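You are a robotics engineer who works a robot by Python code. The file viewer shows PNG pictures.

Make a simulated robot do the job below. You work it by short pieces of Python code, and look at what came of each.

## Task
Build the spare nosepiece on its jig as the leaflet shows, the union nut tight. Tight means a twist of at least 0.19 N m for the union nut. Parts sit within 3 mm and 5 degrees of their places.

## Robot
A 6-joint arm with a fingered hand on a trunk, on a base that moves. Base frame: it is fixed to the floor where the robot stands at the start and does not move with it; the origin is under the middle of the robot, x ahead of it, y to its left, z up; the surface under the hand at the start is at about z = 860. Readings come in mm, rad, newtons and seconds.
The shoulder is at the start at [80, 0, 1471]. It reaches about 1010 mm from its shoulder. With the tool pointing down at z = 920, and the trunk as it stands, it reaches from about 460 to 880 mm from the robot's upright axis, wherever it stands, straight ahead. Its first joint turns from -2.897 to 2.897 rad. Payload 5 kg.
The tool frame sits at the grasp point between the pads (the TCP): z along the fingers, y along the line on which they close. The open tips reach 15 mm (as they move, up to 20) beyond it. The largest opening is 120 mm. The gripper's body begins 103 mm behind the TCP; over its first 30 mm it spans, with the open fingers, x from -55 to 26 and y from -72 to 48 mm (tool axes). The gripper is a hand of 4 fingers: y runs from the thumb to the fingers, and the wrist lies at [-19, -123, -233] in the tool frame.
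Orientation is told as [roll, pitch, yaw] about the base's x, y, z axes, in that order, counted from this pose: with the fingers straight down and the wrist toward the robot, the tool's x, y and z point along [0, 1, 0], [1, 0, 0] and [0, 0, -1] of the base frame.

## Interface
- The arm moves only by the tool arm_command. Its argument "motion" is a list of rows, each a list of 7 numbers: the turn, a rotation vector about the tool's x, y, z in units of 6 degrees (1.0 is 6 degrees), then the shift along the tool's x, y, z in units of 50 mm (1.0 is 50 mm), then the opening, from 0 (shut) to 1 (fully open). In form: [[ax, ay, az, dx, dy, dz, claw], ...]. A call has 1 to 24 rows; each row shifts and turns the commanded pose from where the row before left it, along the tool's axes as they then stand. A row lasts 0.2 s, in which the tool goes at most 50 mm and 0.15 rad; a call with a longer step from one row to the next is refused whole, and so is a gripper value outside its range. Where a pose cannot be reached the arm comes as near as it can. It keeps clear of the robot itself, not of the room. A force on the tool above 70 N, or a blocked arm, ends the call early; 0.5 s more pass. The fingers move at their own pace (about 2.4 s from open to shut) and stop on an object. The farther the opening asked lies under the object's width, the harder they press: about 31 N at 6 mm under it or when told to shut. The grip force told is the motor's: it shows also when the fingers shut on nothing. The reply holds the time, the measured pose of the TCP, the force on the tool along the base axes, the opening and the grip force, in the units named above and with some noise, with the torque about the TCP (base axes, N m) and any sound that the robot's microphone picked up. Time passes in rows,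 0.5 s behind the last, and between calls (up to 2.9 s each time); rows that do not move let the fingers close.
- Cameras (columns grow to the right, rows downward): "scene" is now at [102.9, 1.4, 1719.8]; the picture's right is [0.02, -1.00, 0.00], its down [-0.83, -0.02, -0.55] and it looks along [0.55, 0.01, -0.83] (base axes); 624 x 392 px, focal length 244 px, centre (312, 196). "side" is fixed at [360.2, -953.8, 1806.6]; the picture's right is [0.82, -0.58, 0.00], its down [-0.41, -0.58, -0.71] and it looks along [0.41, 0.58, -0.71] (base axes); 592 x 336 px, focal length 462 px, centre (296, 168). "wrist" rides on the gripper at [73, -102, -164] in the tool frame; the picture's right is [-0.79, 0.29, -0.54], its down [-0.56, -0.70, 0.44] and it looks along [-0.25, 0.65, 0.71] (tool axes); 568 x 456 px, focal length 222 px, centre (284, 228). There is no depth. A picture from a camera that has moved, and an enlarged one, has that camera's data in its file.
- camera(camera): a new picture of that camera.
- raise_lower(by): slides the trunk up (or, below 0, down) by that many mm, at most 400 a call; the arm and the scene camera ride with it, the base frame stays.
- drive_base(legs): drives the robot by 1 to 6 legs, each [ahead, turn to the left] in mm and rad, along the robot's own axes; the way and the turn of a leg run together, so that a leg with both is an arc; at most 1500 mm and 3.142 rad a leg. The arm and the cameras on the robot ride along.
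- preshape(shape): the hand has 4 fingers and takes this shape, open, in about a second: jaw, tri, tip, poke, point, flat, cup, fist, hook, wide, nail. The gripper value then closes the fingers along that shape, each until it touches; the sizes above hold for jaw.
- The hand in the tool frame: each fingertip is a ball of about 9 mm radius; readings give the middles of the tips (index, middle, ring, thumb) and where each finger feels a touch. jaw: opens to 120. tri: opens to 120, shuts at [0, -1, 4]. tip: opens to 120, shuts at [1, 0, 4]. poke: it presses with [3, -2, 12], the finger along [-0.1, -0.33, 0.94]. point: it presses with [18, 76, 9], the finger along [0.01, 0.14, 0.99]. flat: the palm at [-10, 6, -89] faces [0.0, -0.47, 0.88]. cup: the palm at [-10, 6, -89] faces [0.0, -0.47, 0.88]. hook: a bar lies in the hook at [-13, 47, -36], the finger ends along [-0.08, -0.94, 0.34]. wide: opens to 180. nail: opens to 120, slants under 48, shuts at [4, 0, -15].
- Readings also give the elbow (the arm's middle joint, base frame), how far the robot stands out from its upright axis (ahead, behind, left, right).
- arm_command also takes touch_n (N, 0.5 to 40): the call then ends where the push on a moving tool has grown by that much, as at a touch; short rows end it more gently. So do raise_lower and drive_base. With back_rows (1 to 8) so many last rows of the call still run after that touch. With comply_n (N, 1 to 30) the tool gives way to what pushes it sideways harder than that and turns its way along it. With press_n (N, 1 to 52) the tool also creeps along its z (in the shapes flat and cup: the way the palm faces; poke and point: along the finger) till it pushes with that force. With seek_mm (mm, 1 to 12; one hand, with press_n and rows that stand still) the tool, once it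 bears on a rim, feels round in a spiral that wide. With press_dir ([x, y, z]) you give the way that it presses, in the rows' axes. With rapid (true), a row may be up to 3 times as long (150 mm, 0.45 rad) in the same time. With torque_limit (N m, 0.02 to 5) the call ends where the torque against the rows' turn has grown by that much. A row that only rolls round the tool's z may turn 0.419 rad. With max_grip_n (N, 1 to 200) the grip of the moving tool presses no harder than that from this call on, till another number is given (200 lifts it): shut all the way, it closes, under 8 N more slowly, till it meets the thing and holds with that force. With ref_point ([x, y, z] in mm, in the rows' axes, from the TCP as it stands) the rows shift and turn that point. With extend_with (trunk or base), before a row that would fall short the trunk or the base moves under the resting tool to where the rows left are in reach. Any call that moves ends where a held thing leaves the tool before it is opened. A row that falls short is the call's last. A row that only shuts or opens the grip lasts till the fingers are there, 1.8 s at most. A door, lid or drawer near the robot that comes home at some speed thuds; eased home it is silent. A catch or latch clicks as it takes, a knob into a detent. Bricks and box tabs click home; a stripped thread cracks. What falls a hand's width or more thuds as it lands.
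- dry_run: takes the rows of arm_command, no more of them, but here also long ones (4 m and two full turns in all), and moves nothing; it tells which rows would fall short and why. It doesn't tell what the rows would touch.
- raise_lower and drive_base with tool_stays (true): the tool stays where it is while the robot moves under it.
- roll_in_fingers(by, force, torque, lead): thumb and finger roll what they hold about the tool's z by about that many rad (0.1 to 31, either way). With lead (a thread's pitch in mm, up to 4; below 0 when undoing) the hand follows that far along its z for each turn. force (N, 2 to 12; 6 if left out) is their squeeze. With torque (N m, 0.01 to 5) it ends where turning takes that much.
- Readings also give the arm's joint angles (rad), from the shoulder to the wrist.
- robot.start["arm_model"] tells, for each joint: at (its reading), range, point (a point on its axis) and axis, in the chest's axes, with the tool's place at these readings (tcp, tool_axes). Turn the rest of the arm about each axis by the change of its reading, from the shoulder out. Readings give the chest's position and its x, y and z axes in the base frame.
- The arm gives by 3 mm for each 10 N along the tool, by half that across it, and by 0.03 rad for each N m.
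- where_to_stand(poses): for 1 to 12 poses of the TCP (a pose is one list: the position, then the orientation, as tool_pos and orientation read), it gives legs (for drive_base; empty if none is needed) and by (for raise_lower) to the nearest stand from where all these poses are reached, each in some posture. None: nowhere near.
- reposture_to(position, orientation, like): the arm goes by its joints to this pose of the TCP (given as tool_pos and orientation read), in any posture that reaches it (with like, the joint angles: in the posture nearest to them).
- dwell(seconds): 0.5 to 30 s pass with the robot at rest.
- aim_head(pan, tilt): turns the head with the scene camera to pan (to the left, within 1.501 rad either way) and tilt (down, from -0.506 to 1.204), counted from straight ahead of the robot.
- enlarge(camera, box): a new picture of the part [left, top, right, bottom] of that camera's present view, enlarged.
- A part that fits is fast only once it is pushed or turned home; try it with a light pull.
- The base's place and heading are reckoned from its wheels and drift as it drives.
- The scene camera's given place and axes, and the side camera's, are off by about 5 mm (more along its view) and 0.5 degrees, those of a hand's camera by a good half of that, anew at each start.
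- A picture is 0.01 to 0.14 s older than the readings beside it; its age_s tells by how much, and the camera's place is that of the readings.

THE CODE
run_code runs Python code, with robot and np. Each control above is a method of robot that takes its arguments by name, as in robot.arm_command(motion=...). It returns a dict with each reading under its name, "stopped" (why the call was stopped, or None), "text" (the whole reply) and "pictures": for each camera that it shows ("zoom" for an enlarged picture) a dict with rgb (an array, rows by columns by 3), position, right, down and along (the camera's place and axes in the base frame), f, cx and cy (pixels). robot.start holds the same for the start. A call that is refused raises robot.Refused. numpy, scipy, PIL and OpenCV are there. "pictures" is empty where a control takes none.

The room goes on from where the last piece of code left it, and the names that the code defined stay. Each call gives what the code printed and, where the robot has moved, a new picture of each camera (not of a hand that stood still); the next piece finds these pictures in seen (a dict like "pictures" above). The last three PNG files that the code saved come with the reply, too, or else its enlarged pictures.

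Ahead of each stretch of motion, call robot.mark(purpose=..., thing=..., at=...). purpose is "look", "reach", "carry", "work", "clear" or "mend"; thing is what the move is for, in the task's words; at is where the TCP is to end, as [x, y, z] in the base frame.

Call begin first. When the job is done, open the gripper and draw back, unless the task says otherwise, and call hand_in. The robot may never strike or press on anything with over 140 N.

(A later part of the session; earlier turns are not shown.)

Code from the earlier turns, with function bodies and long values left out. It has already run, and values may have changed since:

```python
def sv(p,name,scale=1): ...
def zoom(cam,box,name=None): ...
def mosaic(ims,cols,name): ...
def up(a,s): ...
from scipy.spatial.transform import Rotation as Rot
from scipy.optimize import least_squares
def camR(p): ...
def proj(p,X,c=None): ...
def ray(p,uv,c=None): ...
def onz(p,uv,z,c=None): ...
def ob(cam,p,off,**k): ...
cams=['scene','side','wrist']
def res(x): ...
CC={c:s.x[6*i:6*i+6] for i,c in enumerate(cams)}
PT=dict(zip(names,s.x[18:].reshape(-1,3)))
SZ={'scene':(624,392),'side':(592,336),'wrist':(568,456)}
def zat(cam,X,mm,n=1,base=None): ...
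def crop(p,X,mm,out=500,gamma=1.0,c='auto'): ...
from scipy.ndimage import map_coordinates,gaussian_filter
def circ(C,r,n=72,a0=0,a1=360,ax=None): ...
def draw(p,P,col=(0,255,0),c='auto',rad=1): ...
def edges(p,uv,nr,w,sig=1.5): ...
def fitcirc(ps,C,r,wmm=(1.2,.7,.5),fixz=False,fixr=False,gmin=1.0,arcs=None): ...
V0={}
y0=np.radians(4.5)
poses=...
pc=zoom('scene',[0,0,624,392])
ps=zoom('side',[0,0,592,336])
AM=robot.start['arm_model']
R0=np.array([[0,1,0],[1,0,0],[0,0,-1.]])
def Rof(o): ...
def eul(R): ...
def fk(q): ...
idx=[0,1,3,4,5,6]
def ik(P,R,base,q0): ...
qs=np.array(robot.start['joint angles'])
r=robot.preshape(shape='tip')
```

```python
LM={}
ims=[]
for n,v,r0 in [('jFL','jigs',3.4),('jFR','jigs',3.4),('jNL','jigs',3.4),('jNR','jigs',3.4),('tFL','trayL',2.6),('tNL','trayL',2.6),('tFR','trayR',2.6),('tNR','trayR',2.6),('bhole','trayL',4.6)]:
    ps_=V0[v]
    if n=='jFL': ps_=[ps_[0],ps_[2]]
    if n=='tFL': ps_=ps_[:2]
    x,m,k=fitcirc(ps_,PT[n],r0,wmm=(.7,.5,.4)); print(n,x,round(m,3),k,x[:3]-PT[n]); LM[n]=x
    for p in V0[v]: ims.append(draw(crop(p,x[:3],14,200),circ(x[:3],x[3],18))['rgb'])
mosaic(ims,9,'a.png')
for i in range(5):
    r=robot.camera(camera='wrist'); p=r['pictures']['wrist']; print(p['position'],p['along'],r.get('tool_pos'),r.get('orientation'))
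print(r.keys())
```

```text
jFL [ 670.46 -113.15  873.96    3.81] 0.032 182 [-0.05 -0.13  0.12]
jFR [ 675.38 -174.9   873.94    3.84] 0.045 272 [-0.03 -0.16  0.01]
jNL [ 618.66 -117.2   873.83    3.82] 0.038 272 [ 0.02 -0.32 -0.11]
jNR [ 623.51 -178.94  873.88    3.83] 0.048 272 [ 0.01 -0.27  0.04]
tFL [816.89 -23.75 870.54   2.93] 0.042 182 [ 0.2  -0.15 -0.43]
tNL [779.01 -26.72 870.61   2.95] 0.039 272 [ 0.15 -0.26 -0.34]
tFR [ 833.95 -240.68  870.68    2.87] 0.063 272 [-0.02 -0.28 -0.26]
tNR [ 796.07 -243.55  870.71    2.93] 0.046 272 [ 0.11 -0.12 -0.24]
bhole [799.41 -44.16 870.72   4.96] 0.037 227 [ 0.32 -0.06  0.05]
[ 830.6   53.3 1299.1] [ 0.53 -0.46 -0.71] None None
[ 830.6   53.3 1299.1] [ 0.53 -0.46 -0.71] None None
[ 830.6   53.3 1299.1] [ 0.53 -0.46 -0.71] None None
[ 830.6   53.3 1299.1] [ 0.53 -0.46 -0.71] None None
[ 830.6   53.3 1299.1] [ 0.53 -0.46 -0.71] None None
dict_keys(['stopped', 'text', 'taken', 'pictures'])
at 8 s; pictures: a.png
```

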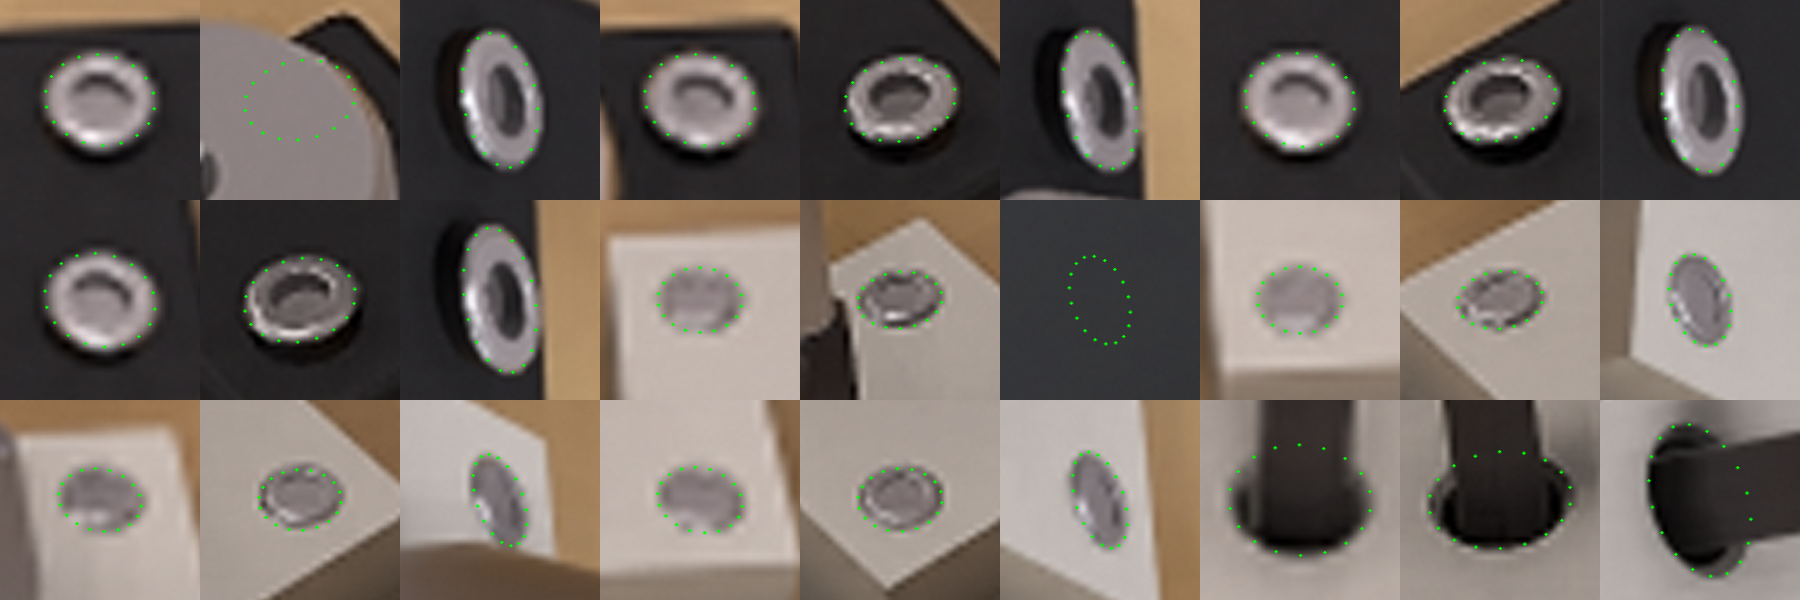

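```python
LM['post']=PT['post_c']; LM['nut']=PT['nut_c']; LM['brown']=PT['brown_c']; LM['blue']=PT['blue_c']
LM['bluei']=np.array([807.76,-130.18,879.68,9.23]); LM['pk1']=PT['j1_c']; LM['pk2']=PT['j2_c']
LM['sleeve']=np.array([782.53,167.42,900.89,12.85]); LM['sock']=np.array([646.88,-145.96,909.44,4.41])
def cpose(p,c):
    R=camR(p); return np.array(p['position'])+R@c[:3], R@Rot.from_rotvec(c[3:]).as_matrix()
def curve(L,n=60,d=0): return circ(L[:3],L[3],n,d,360+d)
def nrm(p,L,c,n=60):
    uv=proj(p,curve(L,n),c); t=proj(p,curve(L,n,.1),c)-uv
    nr=np.stack([t[:,1],-t[:,0]],1); return uv,nr/np.linalg.norm(nr,axis=1)[:,None]
def scl(p,X): return p['f']/((np.array(X[:3])-p['position'])@np.array(p['along']))
def coarse(p,L,c,mm):
    sc=scl(p,L); uv,nr=nrm(p,L,c)
    im=gaussian_filter(p['rgb'].astype(float),(max(1,.25*sc),max(1,.25*sc),0)); gy,gx=np.gradient(im,axis=(0,1))
    st=max(1,int(.2*sc)); o=np.arange(-int(mm*sc),int(mm*sc)+1,st); S=np.zeros((len(o),len(o)))
    H,W=im.shape[:2]
    for u,n_ in zip(uv,nr):
        xs=np.clip((u[0]+o).astype(int),0,W-1); ys=np.clip((u[1]+o).astype(int),0,H-1)
        S+=np.sqrt(np.linalg.norm(gx[np.ix_(ys,xs)]*n_[0]+gy[np.ix_(ys,xs)]*n_[1],axis=2))
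    i,j=np.unravel_index(S.argmax(),S.shape); return np.array([o[j],o[i]],float)
def grab(cam,names,n=1,pad=8):
    base=zoom(cam,[0,0,*SZ[cam]]); base['cam']=cam; out={}
    for k in names:
        uv=proj(base,LM[k][:3],CC[cam])
        if not(5<uv[0]<SZ[cam][0]-5 and 5<uv[1]<SZ[cam][1]-5): continue
        out[k]=zat(cam,LM[k][:3],2*LM[k][3]+2*pad+6,n=n,base=base)
    return base,out
def register(G,c0,search=0,prior=(2,.004),wmm=(.8,.5,.4),show=None):
    c=np.array(c0,float); pr=np.r_[[prior[0]]*3,[prior[1]]*3]
    if search:
        T={k:proj(p,LM[k][:3],c)+coarse(p,LM[k],c,search) for k,p in G.items()}
        f=lambda y:np.concatenate([(proj(G[k],LM[k][:3],y)-T[k])/scl(G[k],LM[k]) for k in G]+[(y-c0)/pr*.1])
        c=least_squares(f,c,loss='cauchy',f_scale=.5,x_scale=pr).x
    for w in wmm:
        D={}
        for k,p in G.items():
            sc=scl(p,LM[k]); uv,nr=nrm(p,LM[k],c); e,g=edges(p,uv,nr,w*sc,sig=max(.7,.1*sc)); D[k]=(e,nr,g*sc>10,sc)
        one=lambda y,k:(((proj(G[k],curve(LM[k]),y)-D[k][0])*D[k][1]).sum(1)/D[k][3])[D[k][2]]
        f=lambda y:np.concatenate([one(y,k) for k in G]+[(y-c0)/pr*.3])
        c=least_squares(f,c,loss='cauchy',f_scale=.12,x_scale=pr).x
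    print('reg',c[:3],np.degrees(c[3:]),{k:round(float(np.median(abs(one(c,k)))),2) if D[k][2].any() else None for k in G})
    if show: mosaic([draw(crop(p,LM[k][:3],2*LM[k][3]+12,240,c=c),curve(LM[k],24),c=c)['rgb'] for k,p in G.items()],6,show)
    return c,D
STOPS=[]
base,G=grab('wrist',['tNL','tFL','tNR','tFR','brown','blue','bluei','pk1','pk2','bhole'],pad=14)
c,D=register(G,CC['wrist'],search=10,prior=(6,.004),show='a.png')
o1,R1=cpose(base,c); o0,R_0=cpose(base,CC['wrist'])
print('true-believed camera',o1-o0,np.degrees(Rot.from_matrix(R1@R_0.T).as_rotvec()))
Xb=o0+R_0@R1.T@(LM['bhole'][:3]-o1); print('bit hole in odometry frame',Xb,Xb-LM['bhole'][:3])
STOPS.append(dict(base=base,G=G,D=D,c=c,LM={k:LM[k].copy() for k in G}))
```

```text
reg [-5.85 -2.37 -4.8 ] [ 0.15  0.11 -0.06] {'tNL': 0.02, 'tFL': 0.07, 'tNR': 0.02, 'tFR': 0.06, 'brown': 0.04, 'blue': 0.03, 'bluei': 0.05, 'pk1': 0.06, 'pk2': 0.06, 'bhole': 0.09}
true-believed camera [0.51 5.56 0.07] [-0.04 -0.09  0.16]
bit hole in odometry frame [797.89 -49.34 870.63] [-1.52 -5.18 -0.09]
at 10 s; pictures: a.png
```

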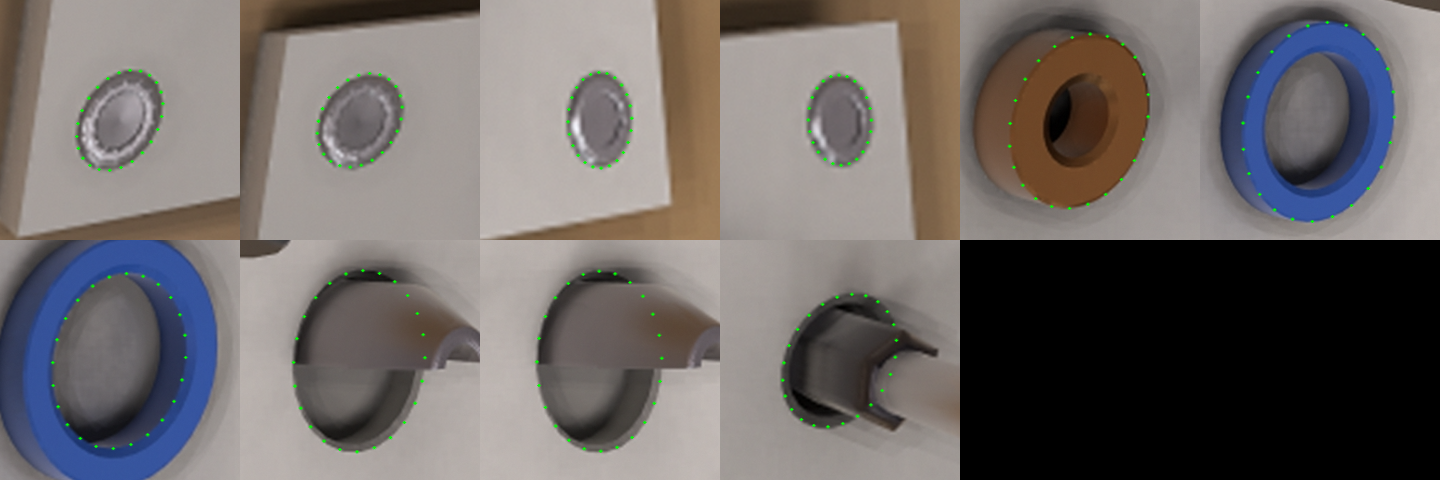

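```python
from scipy.spatial.transform import Slerp
p0=V0['post'][2]
Rt0=np.array(AM['tool_axes']).T; u,_,vt=np.linalg.svd(Rt0); Rt0=u@vt
RM=Rt0.T@camR(p0); TM=np.array([72.6,-100.3,-165.0])   # camera on the tool, as the pictures give it
def toolpose(p=None):
    if p is None: p=zoom('wrist',[0,0,568,456])
    R=camR(p)@RM.T; return np.array(p['position'])-R@TM,R
def Ry(deg): return Rof([0,0,np.radians(deg)])
LOG=[]; ST={'claw':1.0}
def brief(r):
    for k in ['stopped','t','tool_pos','orientation','contact_force','moment','finger_gap','grasp_force']: print(k,r.get(k),end='; ')
    print(); ft=r.get('fingertips'); print('index',ft[0],'thumb',ft[3],'mid',ft[1])
    std=('t:','tool_pos','orientation','contact_force','moment','finger_gap','grasp_force','shape','fingertips','joint angles','elbow','trunk','robot x','stands','chest','head')
    for l in r['text'].split('\n'):
        if not l.startswith(std): print('  >',l)
def mkrows(P0,R0_,pts):
    rows=[]; P=np.array(P0,float); R=R0_
    for Q,Rq,g in pts:
        rv=Rot.from_matrix(R.T@Rq).as_rotvec(); d=R.T@(np.array(Q)-P)
        rows.append([*(np.degrees(rv)/6),*(d/50),float(np.clip(g,0,1))]); P=np.array(Q,float); R=Rq
    return [[float(v) for v in r] for r in rows]
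def path(P0,R0_,way,R1,g0,g1,vmax=38,wmax=.11,rad=30,rspan=(0,1),gspan=(0,.7),nmin=2):
    """rounded polyline with eased speed"""
    W=[np.array(P0,float)]+[np.array(w,float) for w in way]; C=[W[0]]
    for i in range(1,len(W)-1):
        a,b=W[i-1]-W[i],W[i+1]-W[i]; la,lb=np.linalg.norm(a),np.linalg.norm(b)
        A=W[i]+a/la*min(rad,la*.5); B=W[i]+b/lb*min(rad,lb*.5)
        C+=[(1-t)**2*A+2*t*(1-t)*W[i]+t*t*B for t in np.linspace(0,1,12)]
    C=np.array(C+[W[-1]]); s=np.r_[0,np.cumsum(np.linalg.norm(np.diff(C,axis=0),axis=1)+1e-9)]
    ang=Rot.from_matrix(R0_.T@R1).magnitude(); sl=Slerp([0,1],Rot.from_matrix([R0_,R1]))
    n=int(max(nmin,np.ceil(1.5*s[-1]/vmax),np.ceil(1.5*ang/wmax/(rspan[1]-rspan[0]))))
    out=[]
    for k in range(1,n+1):
        t=k/n; e=t*t*(3-2*t); Q=np.array([np.interp(e*s[-1],s,C[:,j]) for j in range(3)])
        fr=np.clip((e-rspan[0])/(rspan[1]-rspan[0]),0,1); fg=np.clip((t-gspan[0])/(gspan[1]-gspan[0]),0,1)
        out.append((Q,sl(fr).as_matrix(),g0+(g1-g0)*fg))
    return out
def send(rows,**kw):
    global last
    for i in range(0,len(rows),24):
        last=robot.arm_command(motion=rows[i:i+24],**kw); ST['claw']=rows[min(i+23,len(rows)-1)][6]
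        LOG.append({k:v for k,v in last.items() if k!='pictures'})
        if last['stopped']: break
    brief(last); return last
def go(way,R1=None,gap=None,kw={},**k):
    P,R=toolpose(); R1=R if R1 is None else R1
    g1=ST['claw'] if gap is None else gap/120
    rows=mkrows(P,R,path(P,R,way,R1,ST['claw'],g1,**k)); print(len(rows),'rows')
    r=send(rows,**kw); P2,R2=toolpose(); print('pose',P2,np.degrees(eul(R2)),'err',P2-np.array(way[-1])); return r
print(toolpose()[0],eul(toolpose()[1])*57.3)
OFF=np.array([-1.5,-5.2,-0.1])
V1=dict(bit=zat('wrist',LM['bhole'][:3]+OFF+[0,0,30],80,n=2),j1=zat('wrist',LM['pk1'][:3]+OFF+[0,0,14],50,n=2),j2=zat('wrist',LM['pk2'][:3]+OFF+[0,0,14],50,n=2))
for p in V1.values(): p['cc']=c.copy()
tg=np.array([799.3,-44.1,914])+OFF
robot.mark(purpose='reach',thing='bit',at=tg.tolist())
r=go([tg+[0,0,75],tg],Ry(4.5),gap=30,rad=50)
```

```text
[ 899.87  -49.3  1134.08] [  0.1   -0.07 -20.24]
10 rows
stopped None; t 15.5; tool_pos [794.5, -49.2, 914.0]; orientation [-0.002, 0.0, 0.076]; contact_force [-0.4, -0.4, -1.1]; moment [-0.01, -0.03, 0.03]; finger_gap 26.6; grasp_force 0.0; 
index [1.8, 19.8, 4.3] thumb [-0.1, -20.8, 2.8] mid [-11.7, -5.1, -55.4]
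  > joints allow a turn about the tool's z of: [1.745, -2.269]
pose [794.41 -48.42 914.32] [-0.11 -0.04  4.39] err [-3.39  0.88  0.42]
at 15 s; pictures: scene, wrist, side, 221_zoom.png, 222_zoom.png, 224_zoom.png
```

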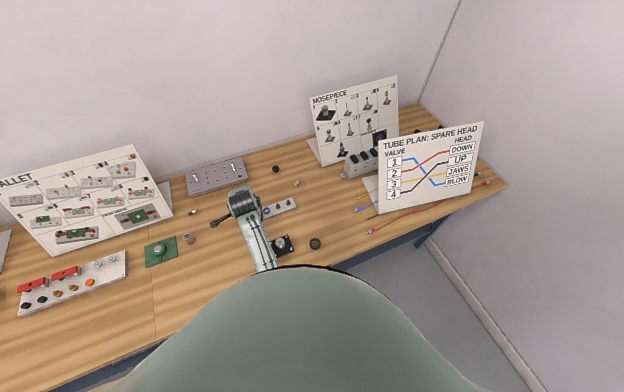

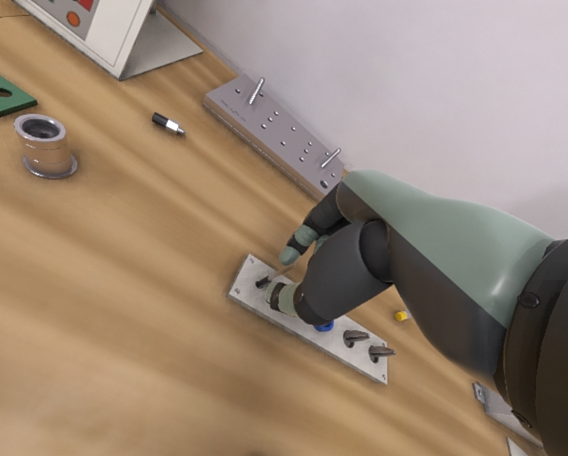

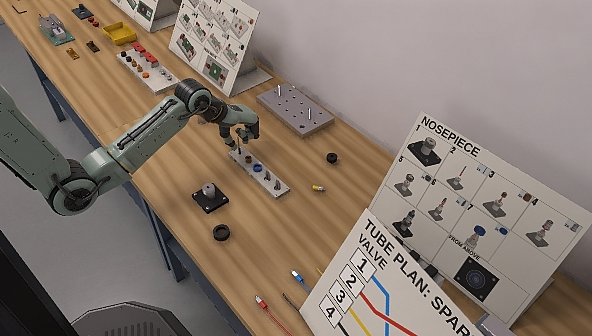

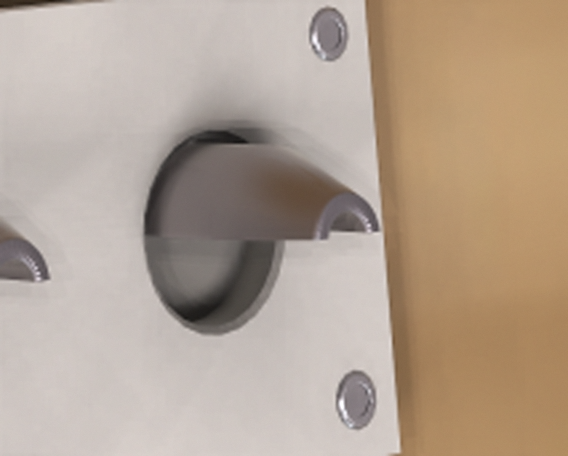

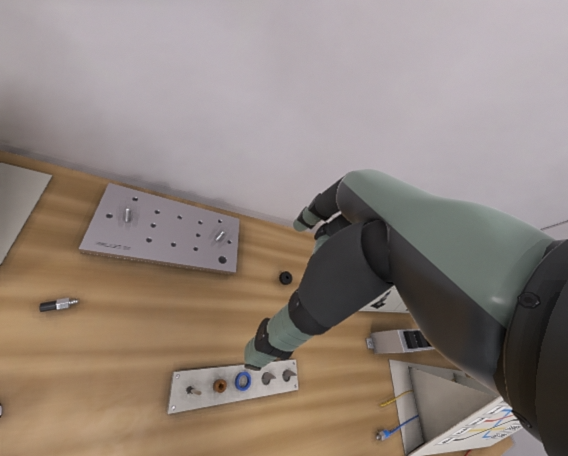

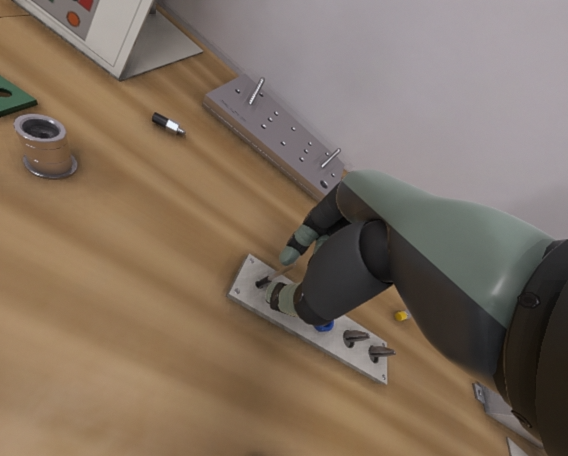

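```python
print(last['text'])
def cfromoff(p,c0,off):
    c=np.array(c0,float); c[:3]-=camR(p).T@off; return c
CW=CC['wrist'].copy()
def wreg(names,search=3,show=None,pad=8,prior=(3,.004)):
    b=zoom('wrist',[0,0,568,456]); c0=cfromoff(b,CW,OFF); CC['wrist']=c0
    base,G=grab('wrist',names,pad=pad)
    c,D=register(G,c0,search=search,prior=prior,show=show); CC['wrist']=c
    STOPS.append(dict(base=base,G=G,D=D,c=c,LM={k:LM[k].copy() for k in G},t=last['t']))
    return base,c
base,c=wreg(['tNL','tFL','tNR','pk1','pk2','bhole','sleeve'],show='a.png')
bs,Gs=grab('side',['jNL','jNR','jFR','post','nut','tNR','tFR','blue','brown','pk1','pk2','tNL']); cs,_=register(Gs,CC['side'],prior=(.5,.001))
P,R=toolpose(base); ft=np.array(last['fingertips'])
X=np.array([799.3,-44.1,905])
pw=zat('wrist',X,70,n=2); psd=zat('side',X,70,n=2)
ims=[]
for p in (pw,psd):
    q=crop(p,X,70,800,.8)
    for k in (0,3): draw(q,P+R@ft[k]-OFF,(255,0,0),rad=3)
    draw(q,np.array([[799.3,-44.1,z] for z in range(871,938,3)]))
    ims.append(q['rgb'])
mosaic(ims,2,'b.png')
```

```text
t: 15.5
tool_pos: [794.5, -49.2, 914.0]
orientation: [-0.002, 0.0, 0.076]
contact_force: [-0.4, -0.4, -1.1]
moment: [-0.01, -0.03, 0.03]
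finger_gap: 26.6
grasp_force: 0.0
shape: tip
fingertips: [[1.8, 19.8, 4.3], [-11.7, -5.1, -55.4], [-32.2, -7.8, -66.3], [-0.1, -20.8, 2.8]]
joint angles: [-0.471, 0.108, 0.0, 1.803, -0.026, -1.267, 0.038]
elbow: [344.9, -116.6, 1070.6]
joints allow a turn about the tool's z of: [1.745, -2.269]
trunk travel left (down, up): [-750.0, 90.0]
robot x, y, heading: [187.9, -101.7, -0.357]
stands out: [616.0, 296.0, 338.0, 338.0]
chest position: [185.9, -98.1, 1471.0]
chest axes: [[0.9377, -0.3475, 0.0], [0.3475, 0.9377, 0.0], [0.0, 0.0, 1.0]]
head pan, tilt: [0.017, 0.983]
reg [-2.99 -3.59 -1.73] [ 0.05  0.06 -0.3 ] {'tNL': 0.01, 'tFL': 0.04, 'tNR': 0.06, 'pk1': 0.04, 'pk2': 0.06, 'bhole': 0.11, 'sleeve': 0.06}
reg [0.95 0.24 1.93] [-0.01 -0.03  0.02] {'jNL': 0.03, 'jNR': 0.05, 'jFR': 0.03, 'post': 0.03, 'nut': 0.02, 'tNR': 0.03, 'tFR': 0.07, 'blue': 0.04, 'brown': 0.04, 'pk1': 0.04, 'pk2': 0.06, 'tNL': 0.05}
at 15 s; pictures: a.png, b.png
```

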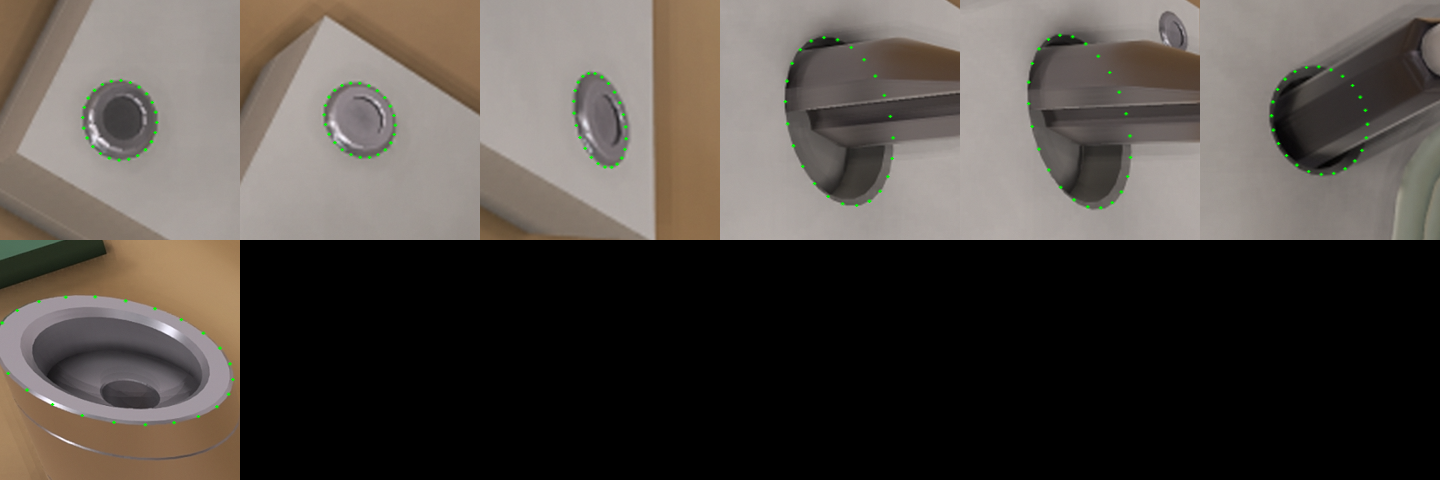

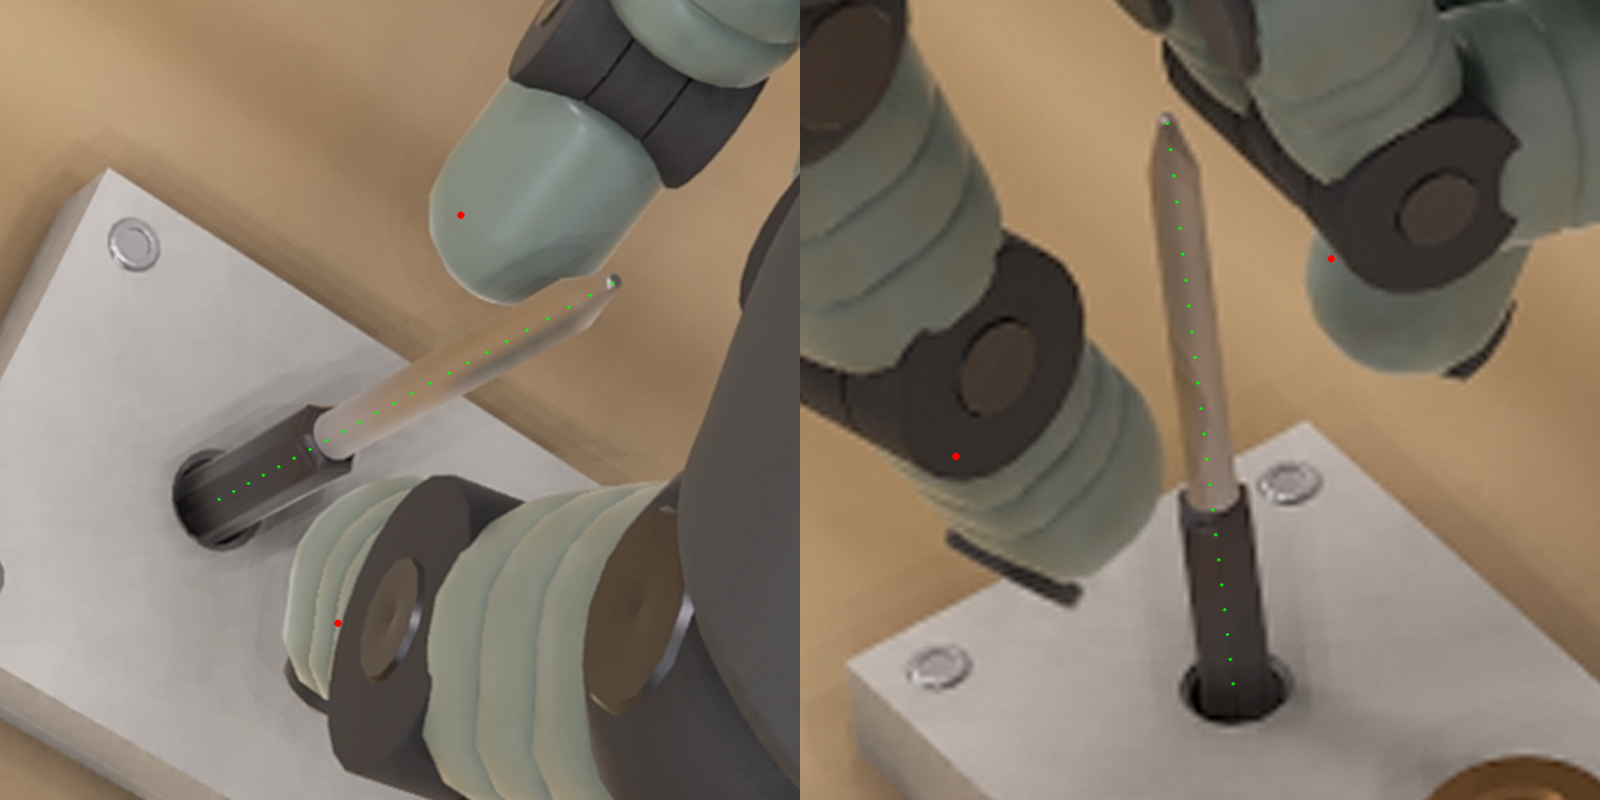

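```python
CC['side']=cs
def tri(rs):
    A=np.zeros((3,3)); b=np.zeros(3)
    for o,d in rs: M=np.eye(3)-np.outer(d,d); A+=M; b+=M@o
    X=np.linalg.solve(A,b); return X,[round(float(np.linalg.norm(np.cross(X-o,d))),2) for o,d in rs]
qw=crop(pw,X,70,800,.8); qs_=crop(psd,X,70,800,.8)
Xi,e=tri([ray(qw,(518,215),CC['wrist']),ray(qs_,(602,280),CC['side'])]); print('index W',Xi,e,'pred',P+R@ft[0]-OFF)
o,d=ray(qs_,(263,475),CC['side']); print('thumb at z',o+d*(Xi[2]+1.5-o[2])/d[2],'pred',P+R@ft[3]-OFF)
oc,Rc=cpose(base,CC['wrist']); print('cam W',oc,'given',base['position'])
Rt=Rc@RM.T; print('tool W by camera',oc-Rt@TM,np.degrees(eul(Rt)))
print('index in tool by camera',Rt.T@(Xi-(oc-Rt@TM)))
def sph(p,C,r,c,n=60):
    o,_=cpose(p,c); d=np.array(C)-o; D=np.linalg.norm(d); d/=D
    a=np.cross(d,[0,0,1.]); a/=np.linalg.norm(a); b=np.cross(d,a)
    return circ(np.array(C)-d*r*r/D,r*np.sqrt(1-(r/D)**2),n,ax=np.array([a,b,d]).T)
Xt=o+d*(Xi[2]+1.5-o[2])/d[2]
ims=[]
for p,cam in ((pw,'wrist'),(psd,'side')):
    q=crop(p,X,70,800,.8)
    for C in (Xi,Xt): draw(q,sph(q,C,8.6,CC[cam]),(255,0,0))
    ims.append(q['rgb'])
mosaic(ims,2,'b.png')
sv(crop(zat('side',X+[-20,0,50],190),X+[-20,0,50],190,900,.7),'a.png')
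```

```text
index W [819.7  -45.17 909.55] [0.22, 0.22] pred [815.52 -39.92 910.13]
thumb at z [781.83 -51.75 911.05] pred [775.19 -44.92 911.6 ]
cam W [ 688.86   21.43 1080.29] given [ 688.7   16.6 1079.1]
tool W by camera [794.86 -43.82 915.78] [-0.33 -0.04  4.61]
index in tool by camera [-3.3  24.65  6.26]
at 15 s; pictures: b.png, a.png
```

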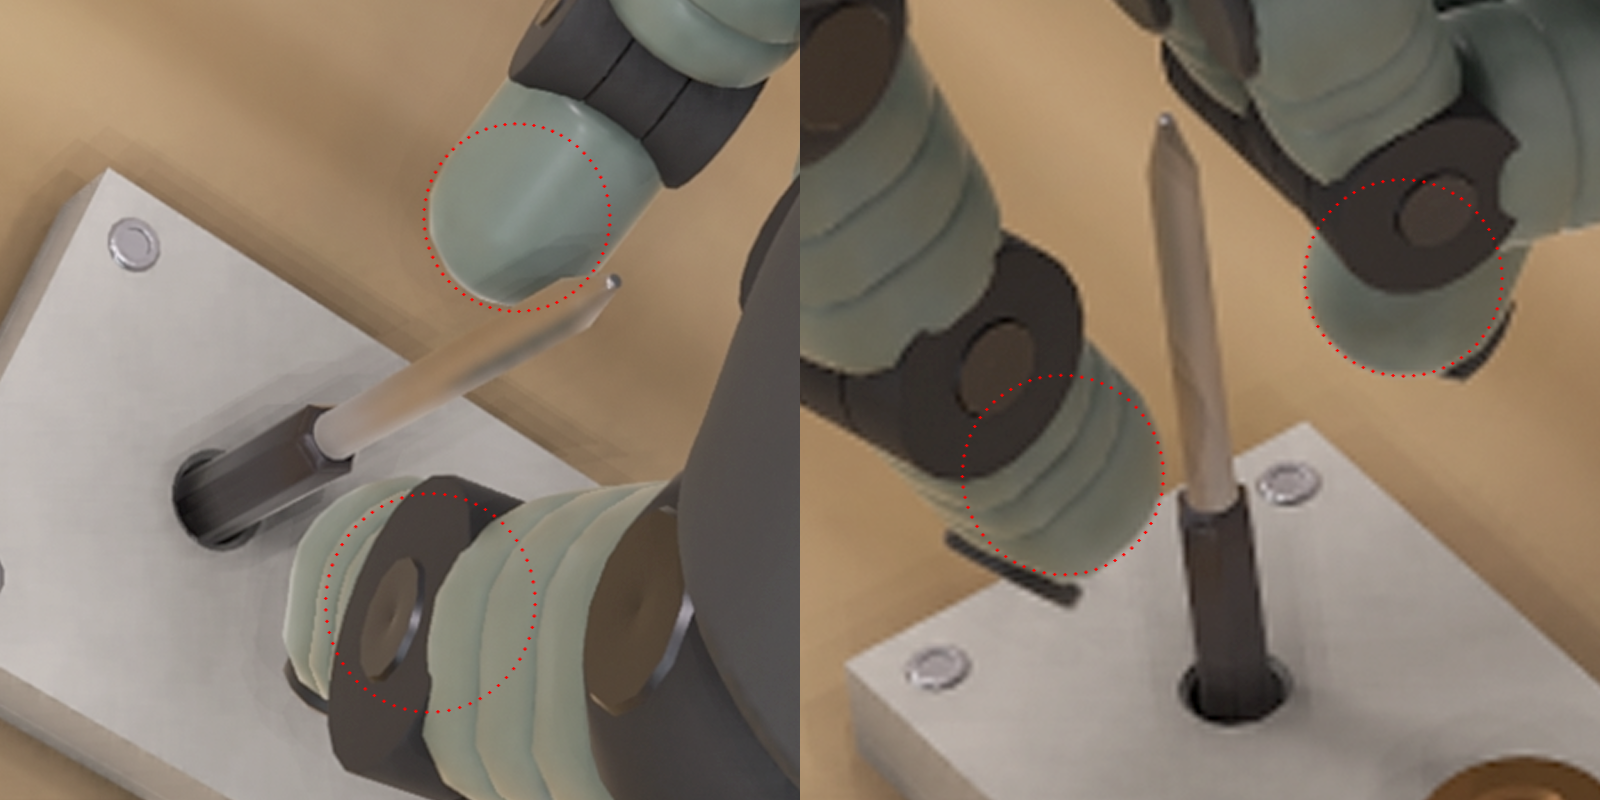

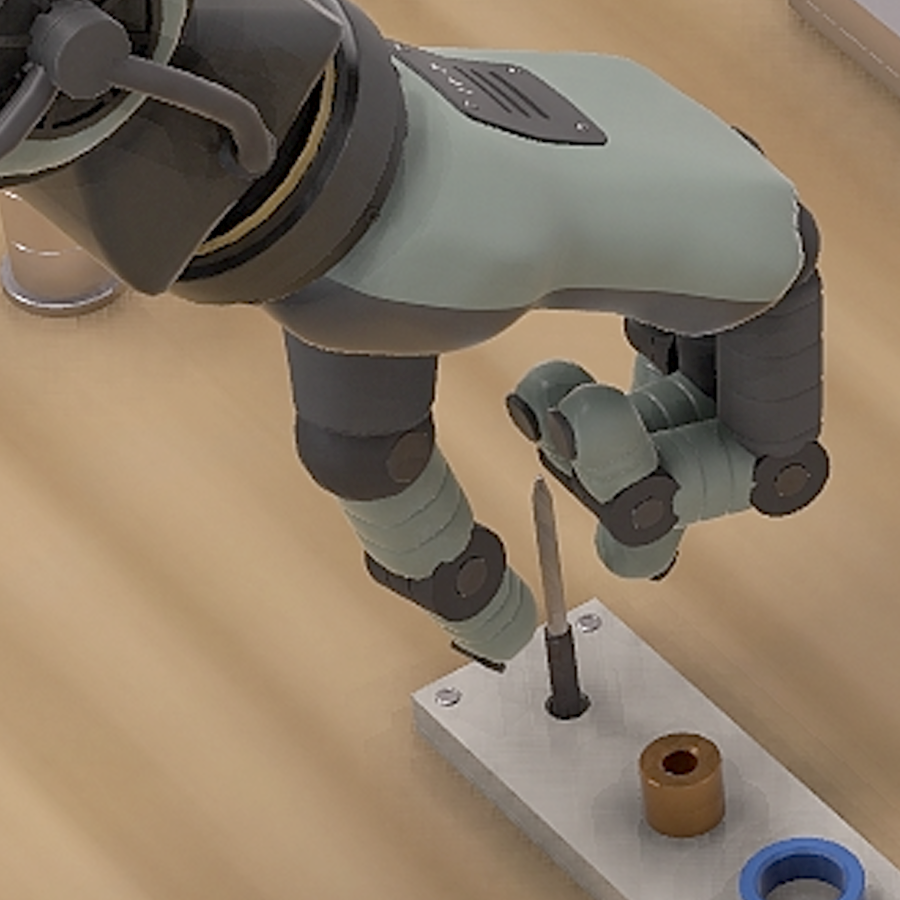

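```python
def toolcam(p):
    """the picture's camera expressed in the tool frame"""
    q=dict(p); q['position']=TM.copy(); q['right'],q['down'],q['along']=RM.T; q['cam']='tool'; return q
CC['tool']=np.zeros(6)
full_open=toolcam(STOPS[0]['base']); full_jaw=toolcam(robot.start['pictures']['wrist'])
fto=[[0.6,68.5,3.5],[-0.2,-70.4,1.5]]
ims=[]
for p,C in [(full_open,fto[0]),(full_open,fto[1]),(toolcam(pw),ft[0]),(toolcam(pw),ft[3])]:
    q=crop(p,C,44,600,.8); draw(q,sph(q,C,9,CC['tool']),(255,0,0)); draw(q,np.array(C),(255,0,0),rad=3); ims.append(q['rgb'])
mosaic(ims,2,'a.png')
print(RM.T)
```

```text
[[-0.79  0.29 -0.54]
 [-0.56 -0.7   0.44]
 [-0.25  0.65  0.71]]
at 15 s; pictures: a.png
```

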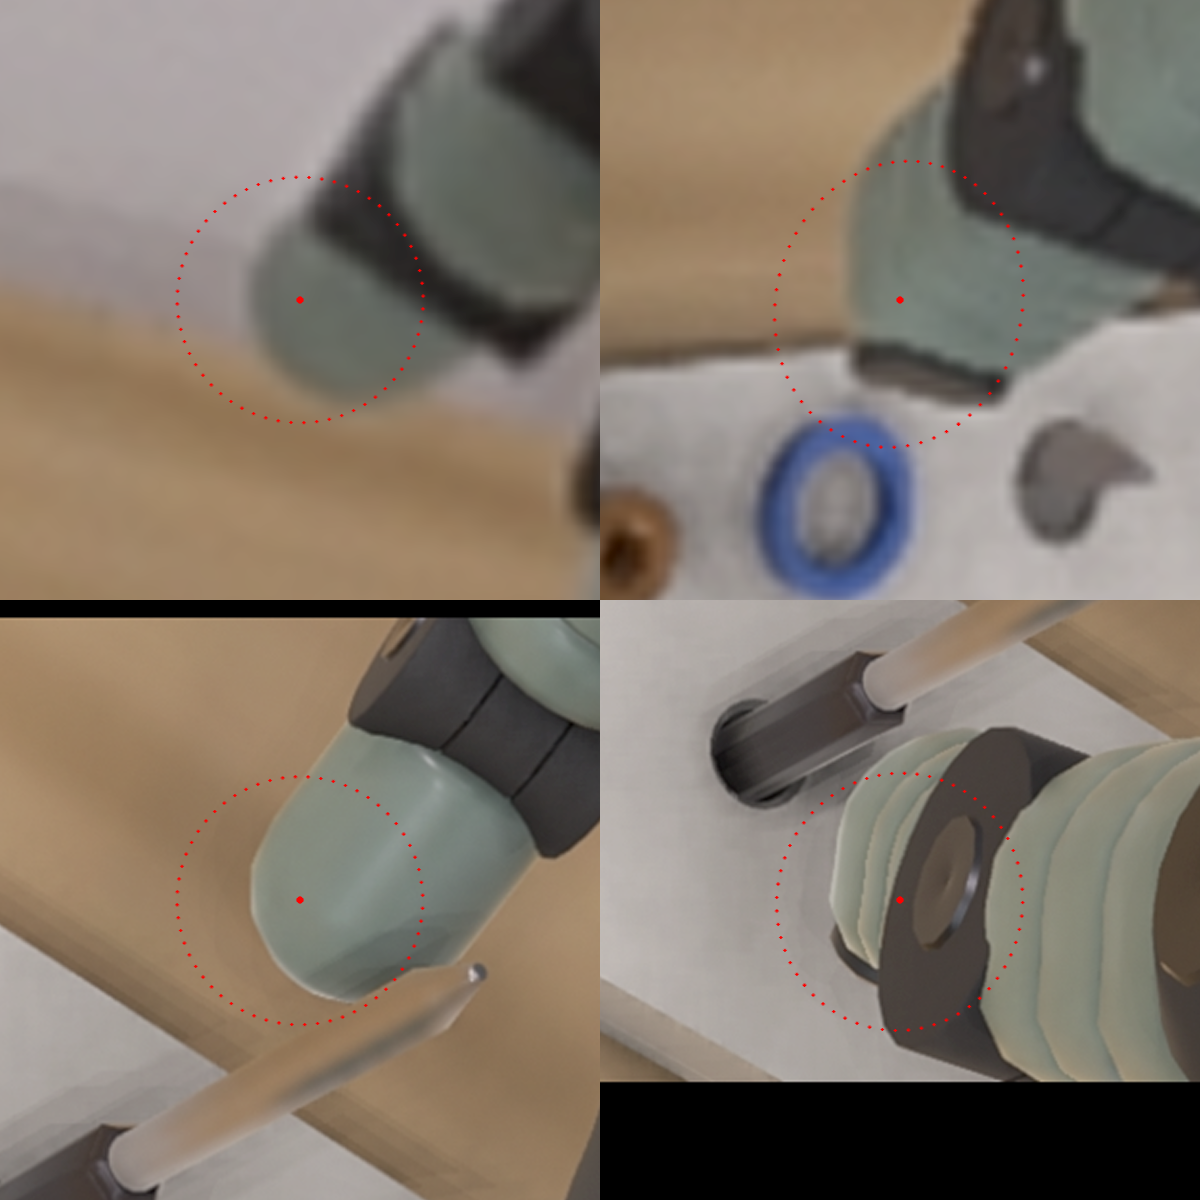

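```python
print(toolpose()[0],P)
def rel(d,gap=None,n=2,hold=0,yaw=0,**kw):
    """small shift d in base axes, from the commanded pose"""
    P,R=toolpose(); g=ST['claw'] if gap is None else gap/120
    pts=[(P+np.array(d)*k/n,Rot.from_euler('z',yaw*k/n,degrees=True).as_matrix()@R,g) for k in range(1,n+1)]
    rows=mkrows(P,R,pts)+[[0,0,0,0,0,0,g]]*hold
    r=send(rows,**kw); P2,R2=toolpose(); print('moved',P2-P,'pose',P2,np.degrees(eul(R2))); return r
robot.mark(purpose='reach',thing='bit',at=(toolpose()[0]+[-.8,3.8,0]).tolist())
r=rel([-.8,3.8,0],gap=17,n=2,hold=1)
def look(X,mm=60,names=['tNL','tFL','tNR','pk1','pk2','sleeve'],out=800,g=.8,n=2):
    base,c=wreg(names)
    return [crop(zat(cam,X,mm,n=n),X,mm,out,g) for cam in ('wrist','side')]
Q=look(X,55)
for q in Q: draw(q,np.array([[799.3,-44.1,z] for z in range(871,938,3)]))
mosaic([q['rgb'] for q in Q],2,'a.png')
```

```text
[794.41 -48.42 914.32] [794.41 -48.42 914.32]
stopped None; t 16.6; tool_pos [795.0, -45.3, 914.7]; orientation [-0.002, 0.004, 0.076]; contact_force [0.2, 0.5, 0.5]; moment [-0.01, -0.02, 0.01]; finger_gap 16.8; grasp_force 0.1; 
index [2.8, 16.1, 5.1] thumb [0.6, -16.7, 3.0] mid [-11.8, -4.4, -54.7]
  > joints allow a turn about the tool's z of: [1.745, -2.269]
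moved [-0.29  3.94 -0.87] pose [794.12 -44.47 913.44] [0.   0.14 4.37]
reg [-2.38 -4.67 -1.83] [-0.    0.1  -0.26] {'tNL': 0.02, 'tFL': 0.04, 'tNR': 0.05, 'pk1': 0.06, 'pk2': 0.06, 'sleeve': 0.06}
at 17 s; pictures: scene, wrist, side, a.png
```

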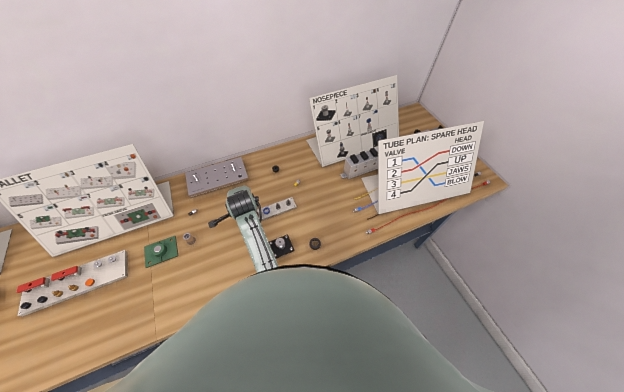

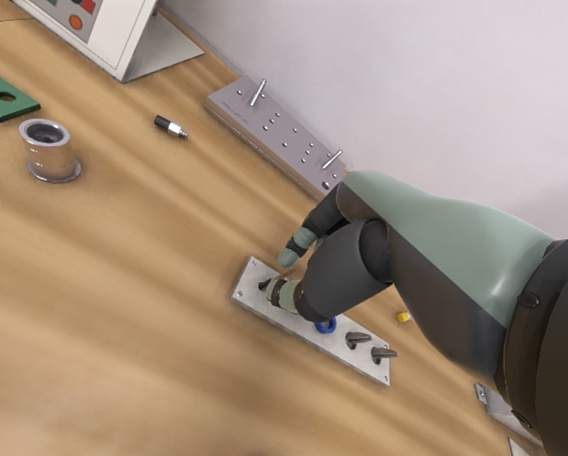

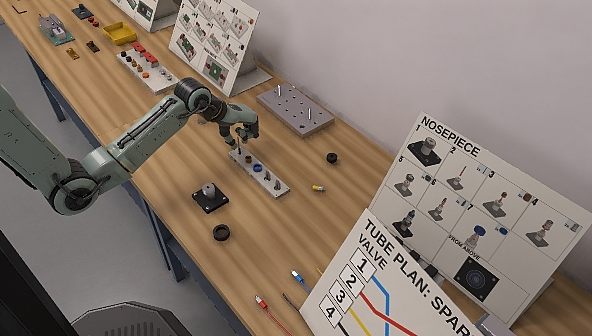

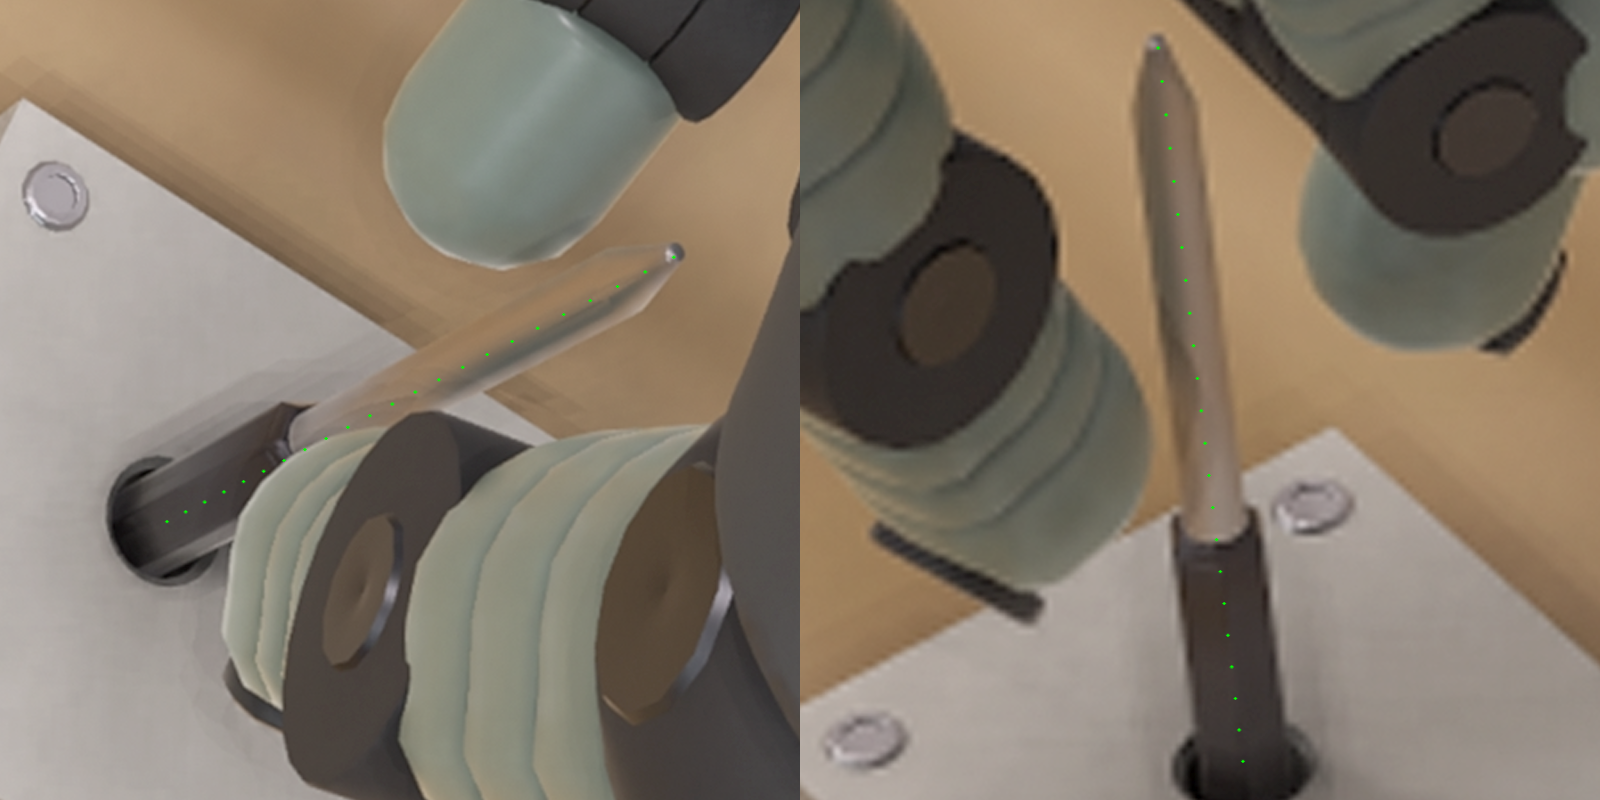

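```python
ft=np.array(last['fingertips'])
Xi,e=tri([ray(Q[0],(500,152),CC['wrist']),ray(Q[1],(621,230),CC['side'])]); print('index W',Xi,e)
def toolW(base=None):
    base=STOPS[-1]['base']; oc,Rc=cpose(base,STOPS[-1]['c']); Rt=Rc@RM.T; return oc-Rt@TM,Rt
Pw,Rw=toolW(); print(Pw,np.degrees(eul(Rw)),'index in tool',Rw.T@(Xi-Pw),'delta',Rw.T@(Xi-Pw)-ft[0])
dl=Rw.T@(Xi-Pw)-ft[0]; Xt=Pw+Rw@(ft[3]+dl); print('thumb pred',Xt,'mid',(Xi+Xt)/2)
o,d=ray(Q[1],(220,450),CC['side']); print('thumb at z',o+d*(Xt[2]-o[2])/d[2])
for q,cam in zip(Q,('wrist','side')):
    draw(q,sph(q,Xi,8.3,CC[cam]),(255,0,0)); draw(q,sph(q,Xt,9,CC[cam]),(255,0,0))
mosaic([q['rgb'] for q in Q],2,'a.png')
```

```text
index W [818.63 -41.7  908.88] [0.05, 0.05]
[795.32 -39.87 915.91] [-0.24  0.16  4.5 ] index in tool [-3.63 23.11  6.98] delta [-6.43  7.01  1.88]
thumb pred [786.11 -46.46 911.07] mid [802.37 -44.08 909.98]
thumb at z [783.79 -47.56 911.07]
at 17 s; pictures: a.png
```

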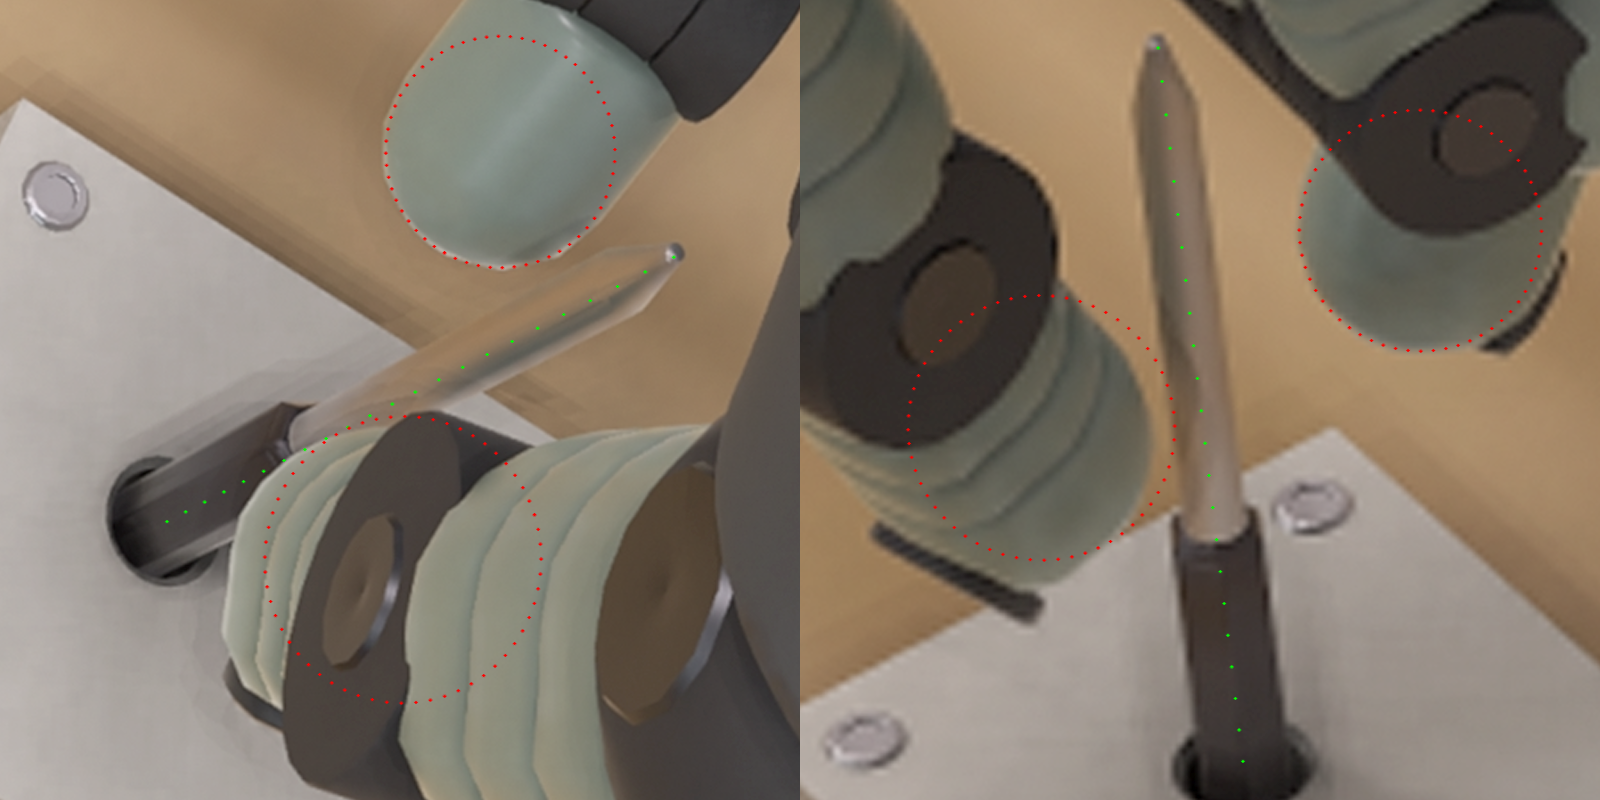

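```python
last=robot.dwell(seconds=0.5); brief(last)
Q=look(X,55)
for q,cam in zip(Q,('wrist','side')):
    draw(q,sph(q,Xi,8.3,CC[cam]),(255,0,0)); draw(q,np.array([[799.3,-44.1,z] for z in range(871,938,3)]))
mosaic([q['rgb'] for q in Q],2,'a.png'); print(toolW()[0])
```

```text
stopped None; t 17.8; tool_pos [794.9, -45.3, 914.8]; orientation [-0.002, 0.004, 0.076]; contact_force [-0.2, 0.4, 0.5]; moment [0.0, -0.01, -0.01]; finger_gap 18.2; grasp_force 0.0; 
index [2.8, 16.1, 5.1] thumb [-0.6, -17.5, 2.9] mid [-11.6, -3.6, -56.0]
  > mean force: [-0.34, 0.68, -0.31]
reg [-2.4  -4.6  -1.81] [ 0.01  0.1  -0.25] {'tNL': 0.02, 'tFL': 0.03, 'tNR': 0.05, 'pk1': 0.04, 'pk2': 0.07, 'sleeve': 0.07}
[795.3  -39.96 915.85]
at 18 s; pictures: scene, wrist, side, a.png
```

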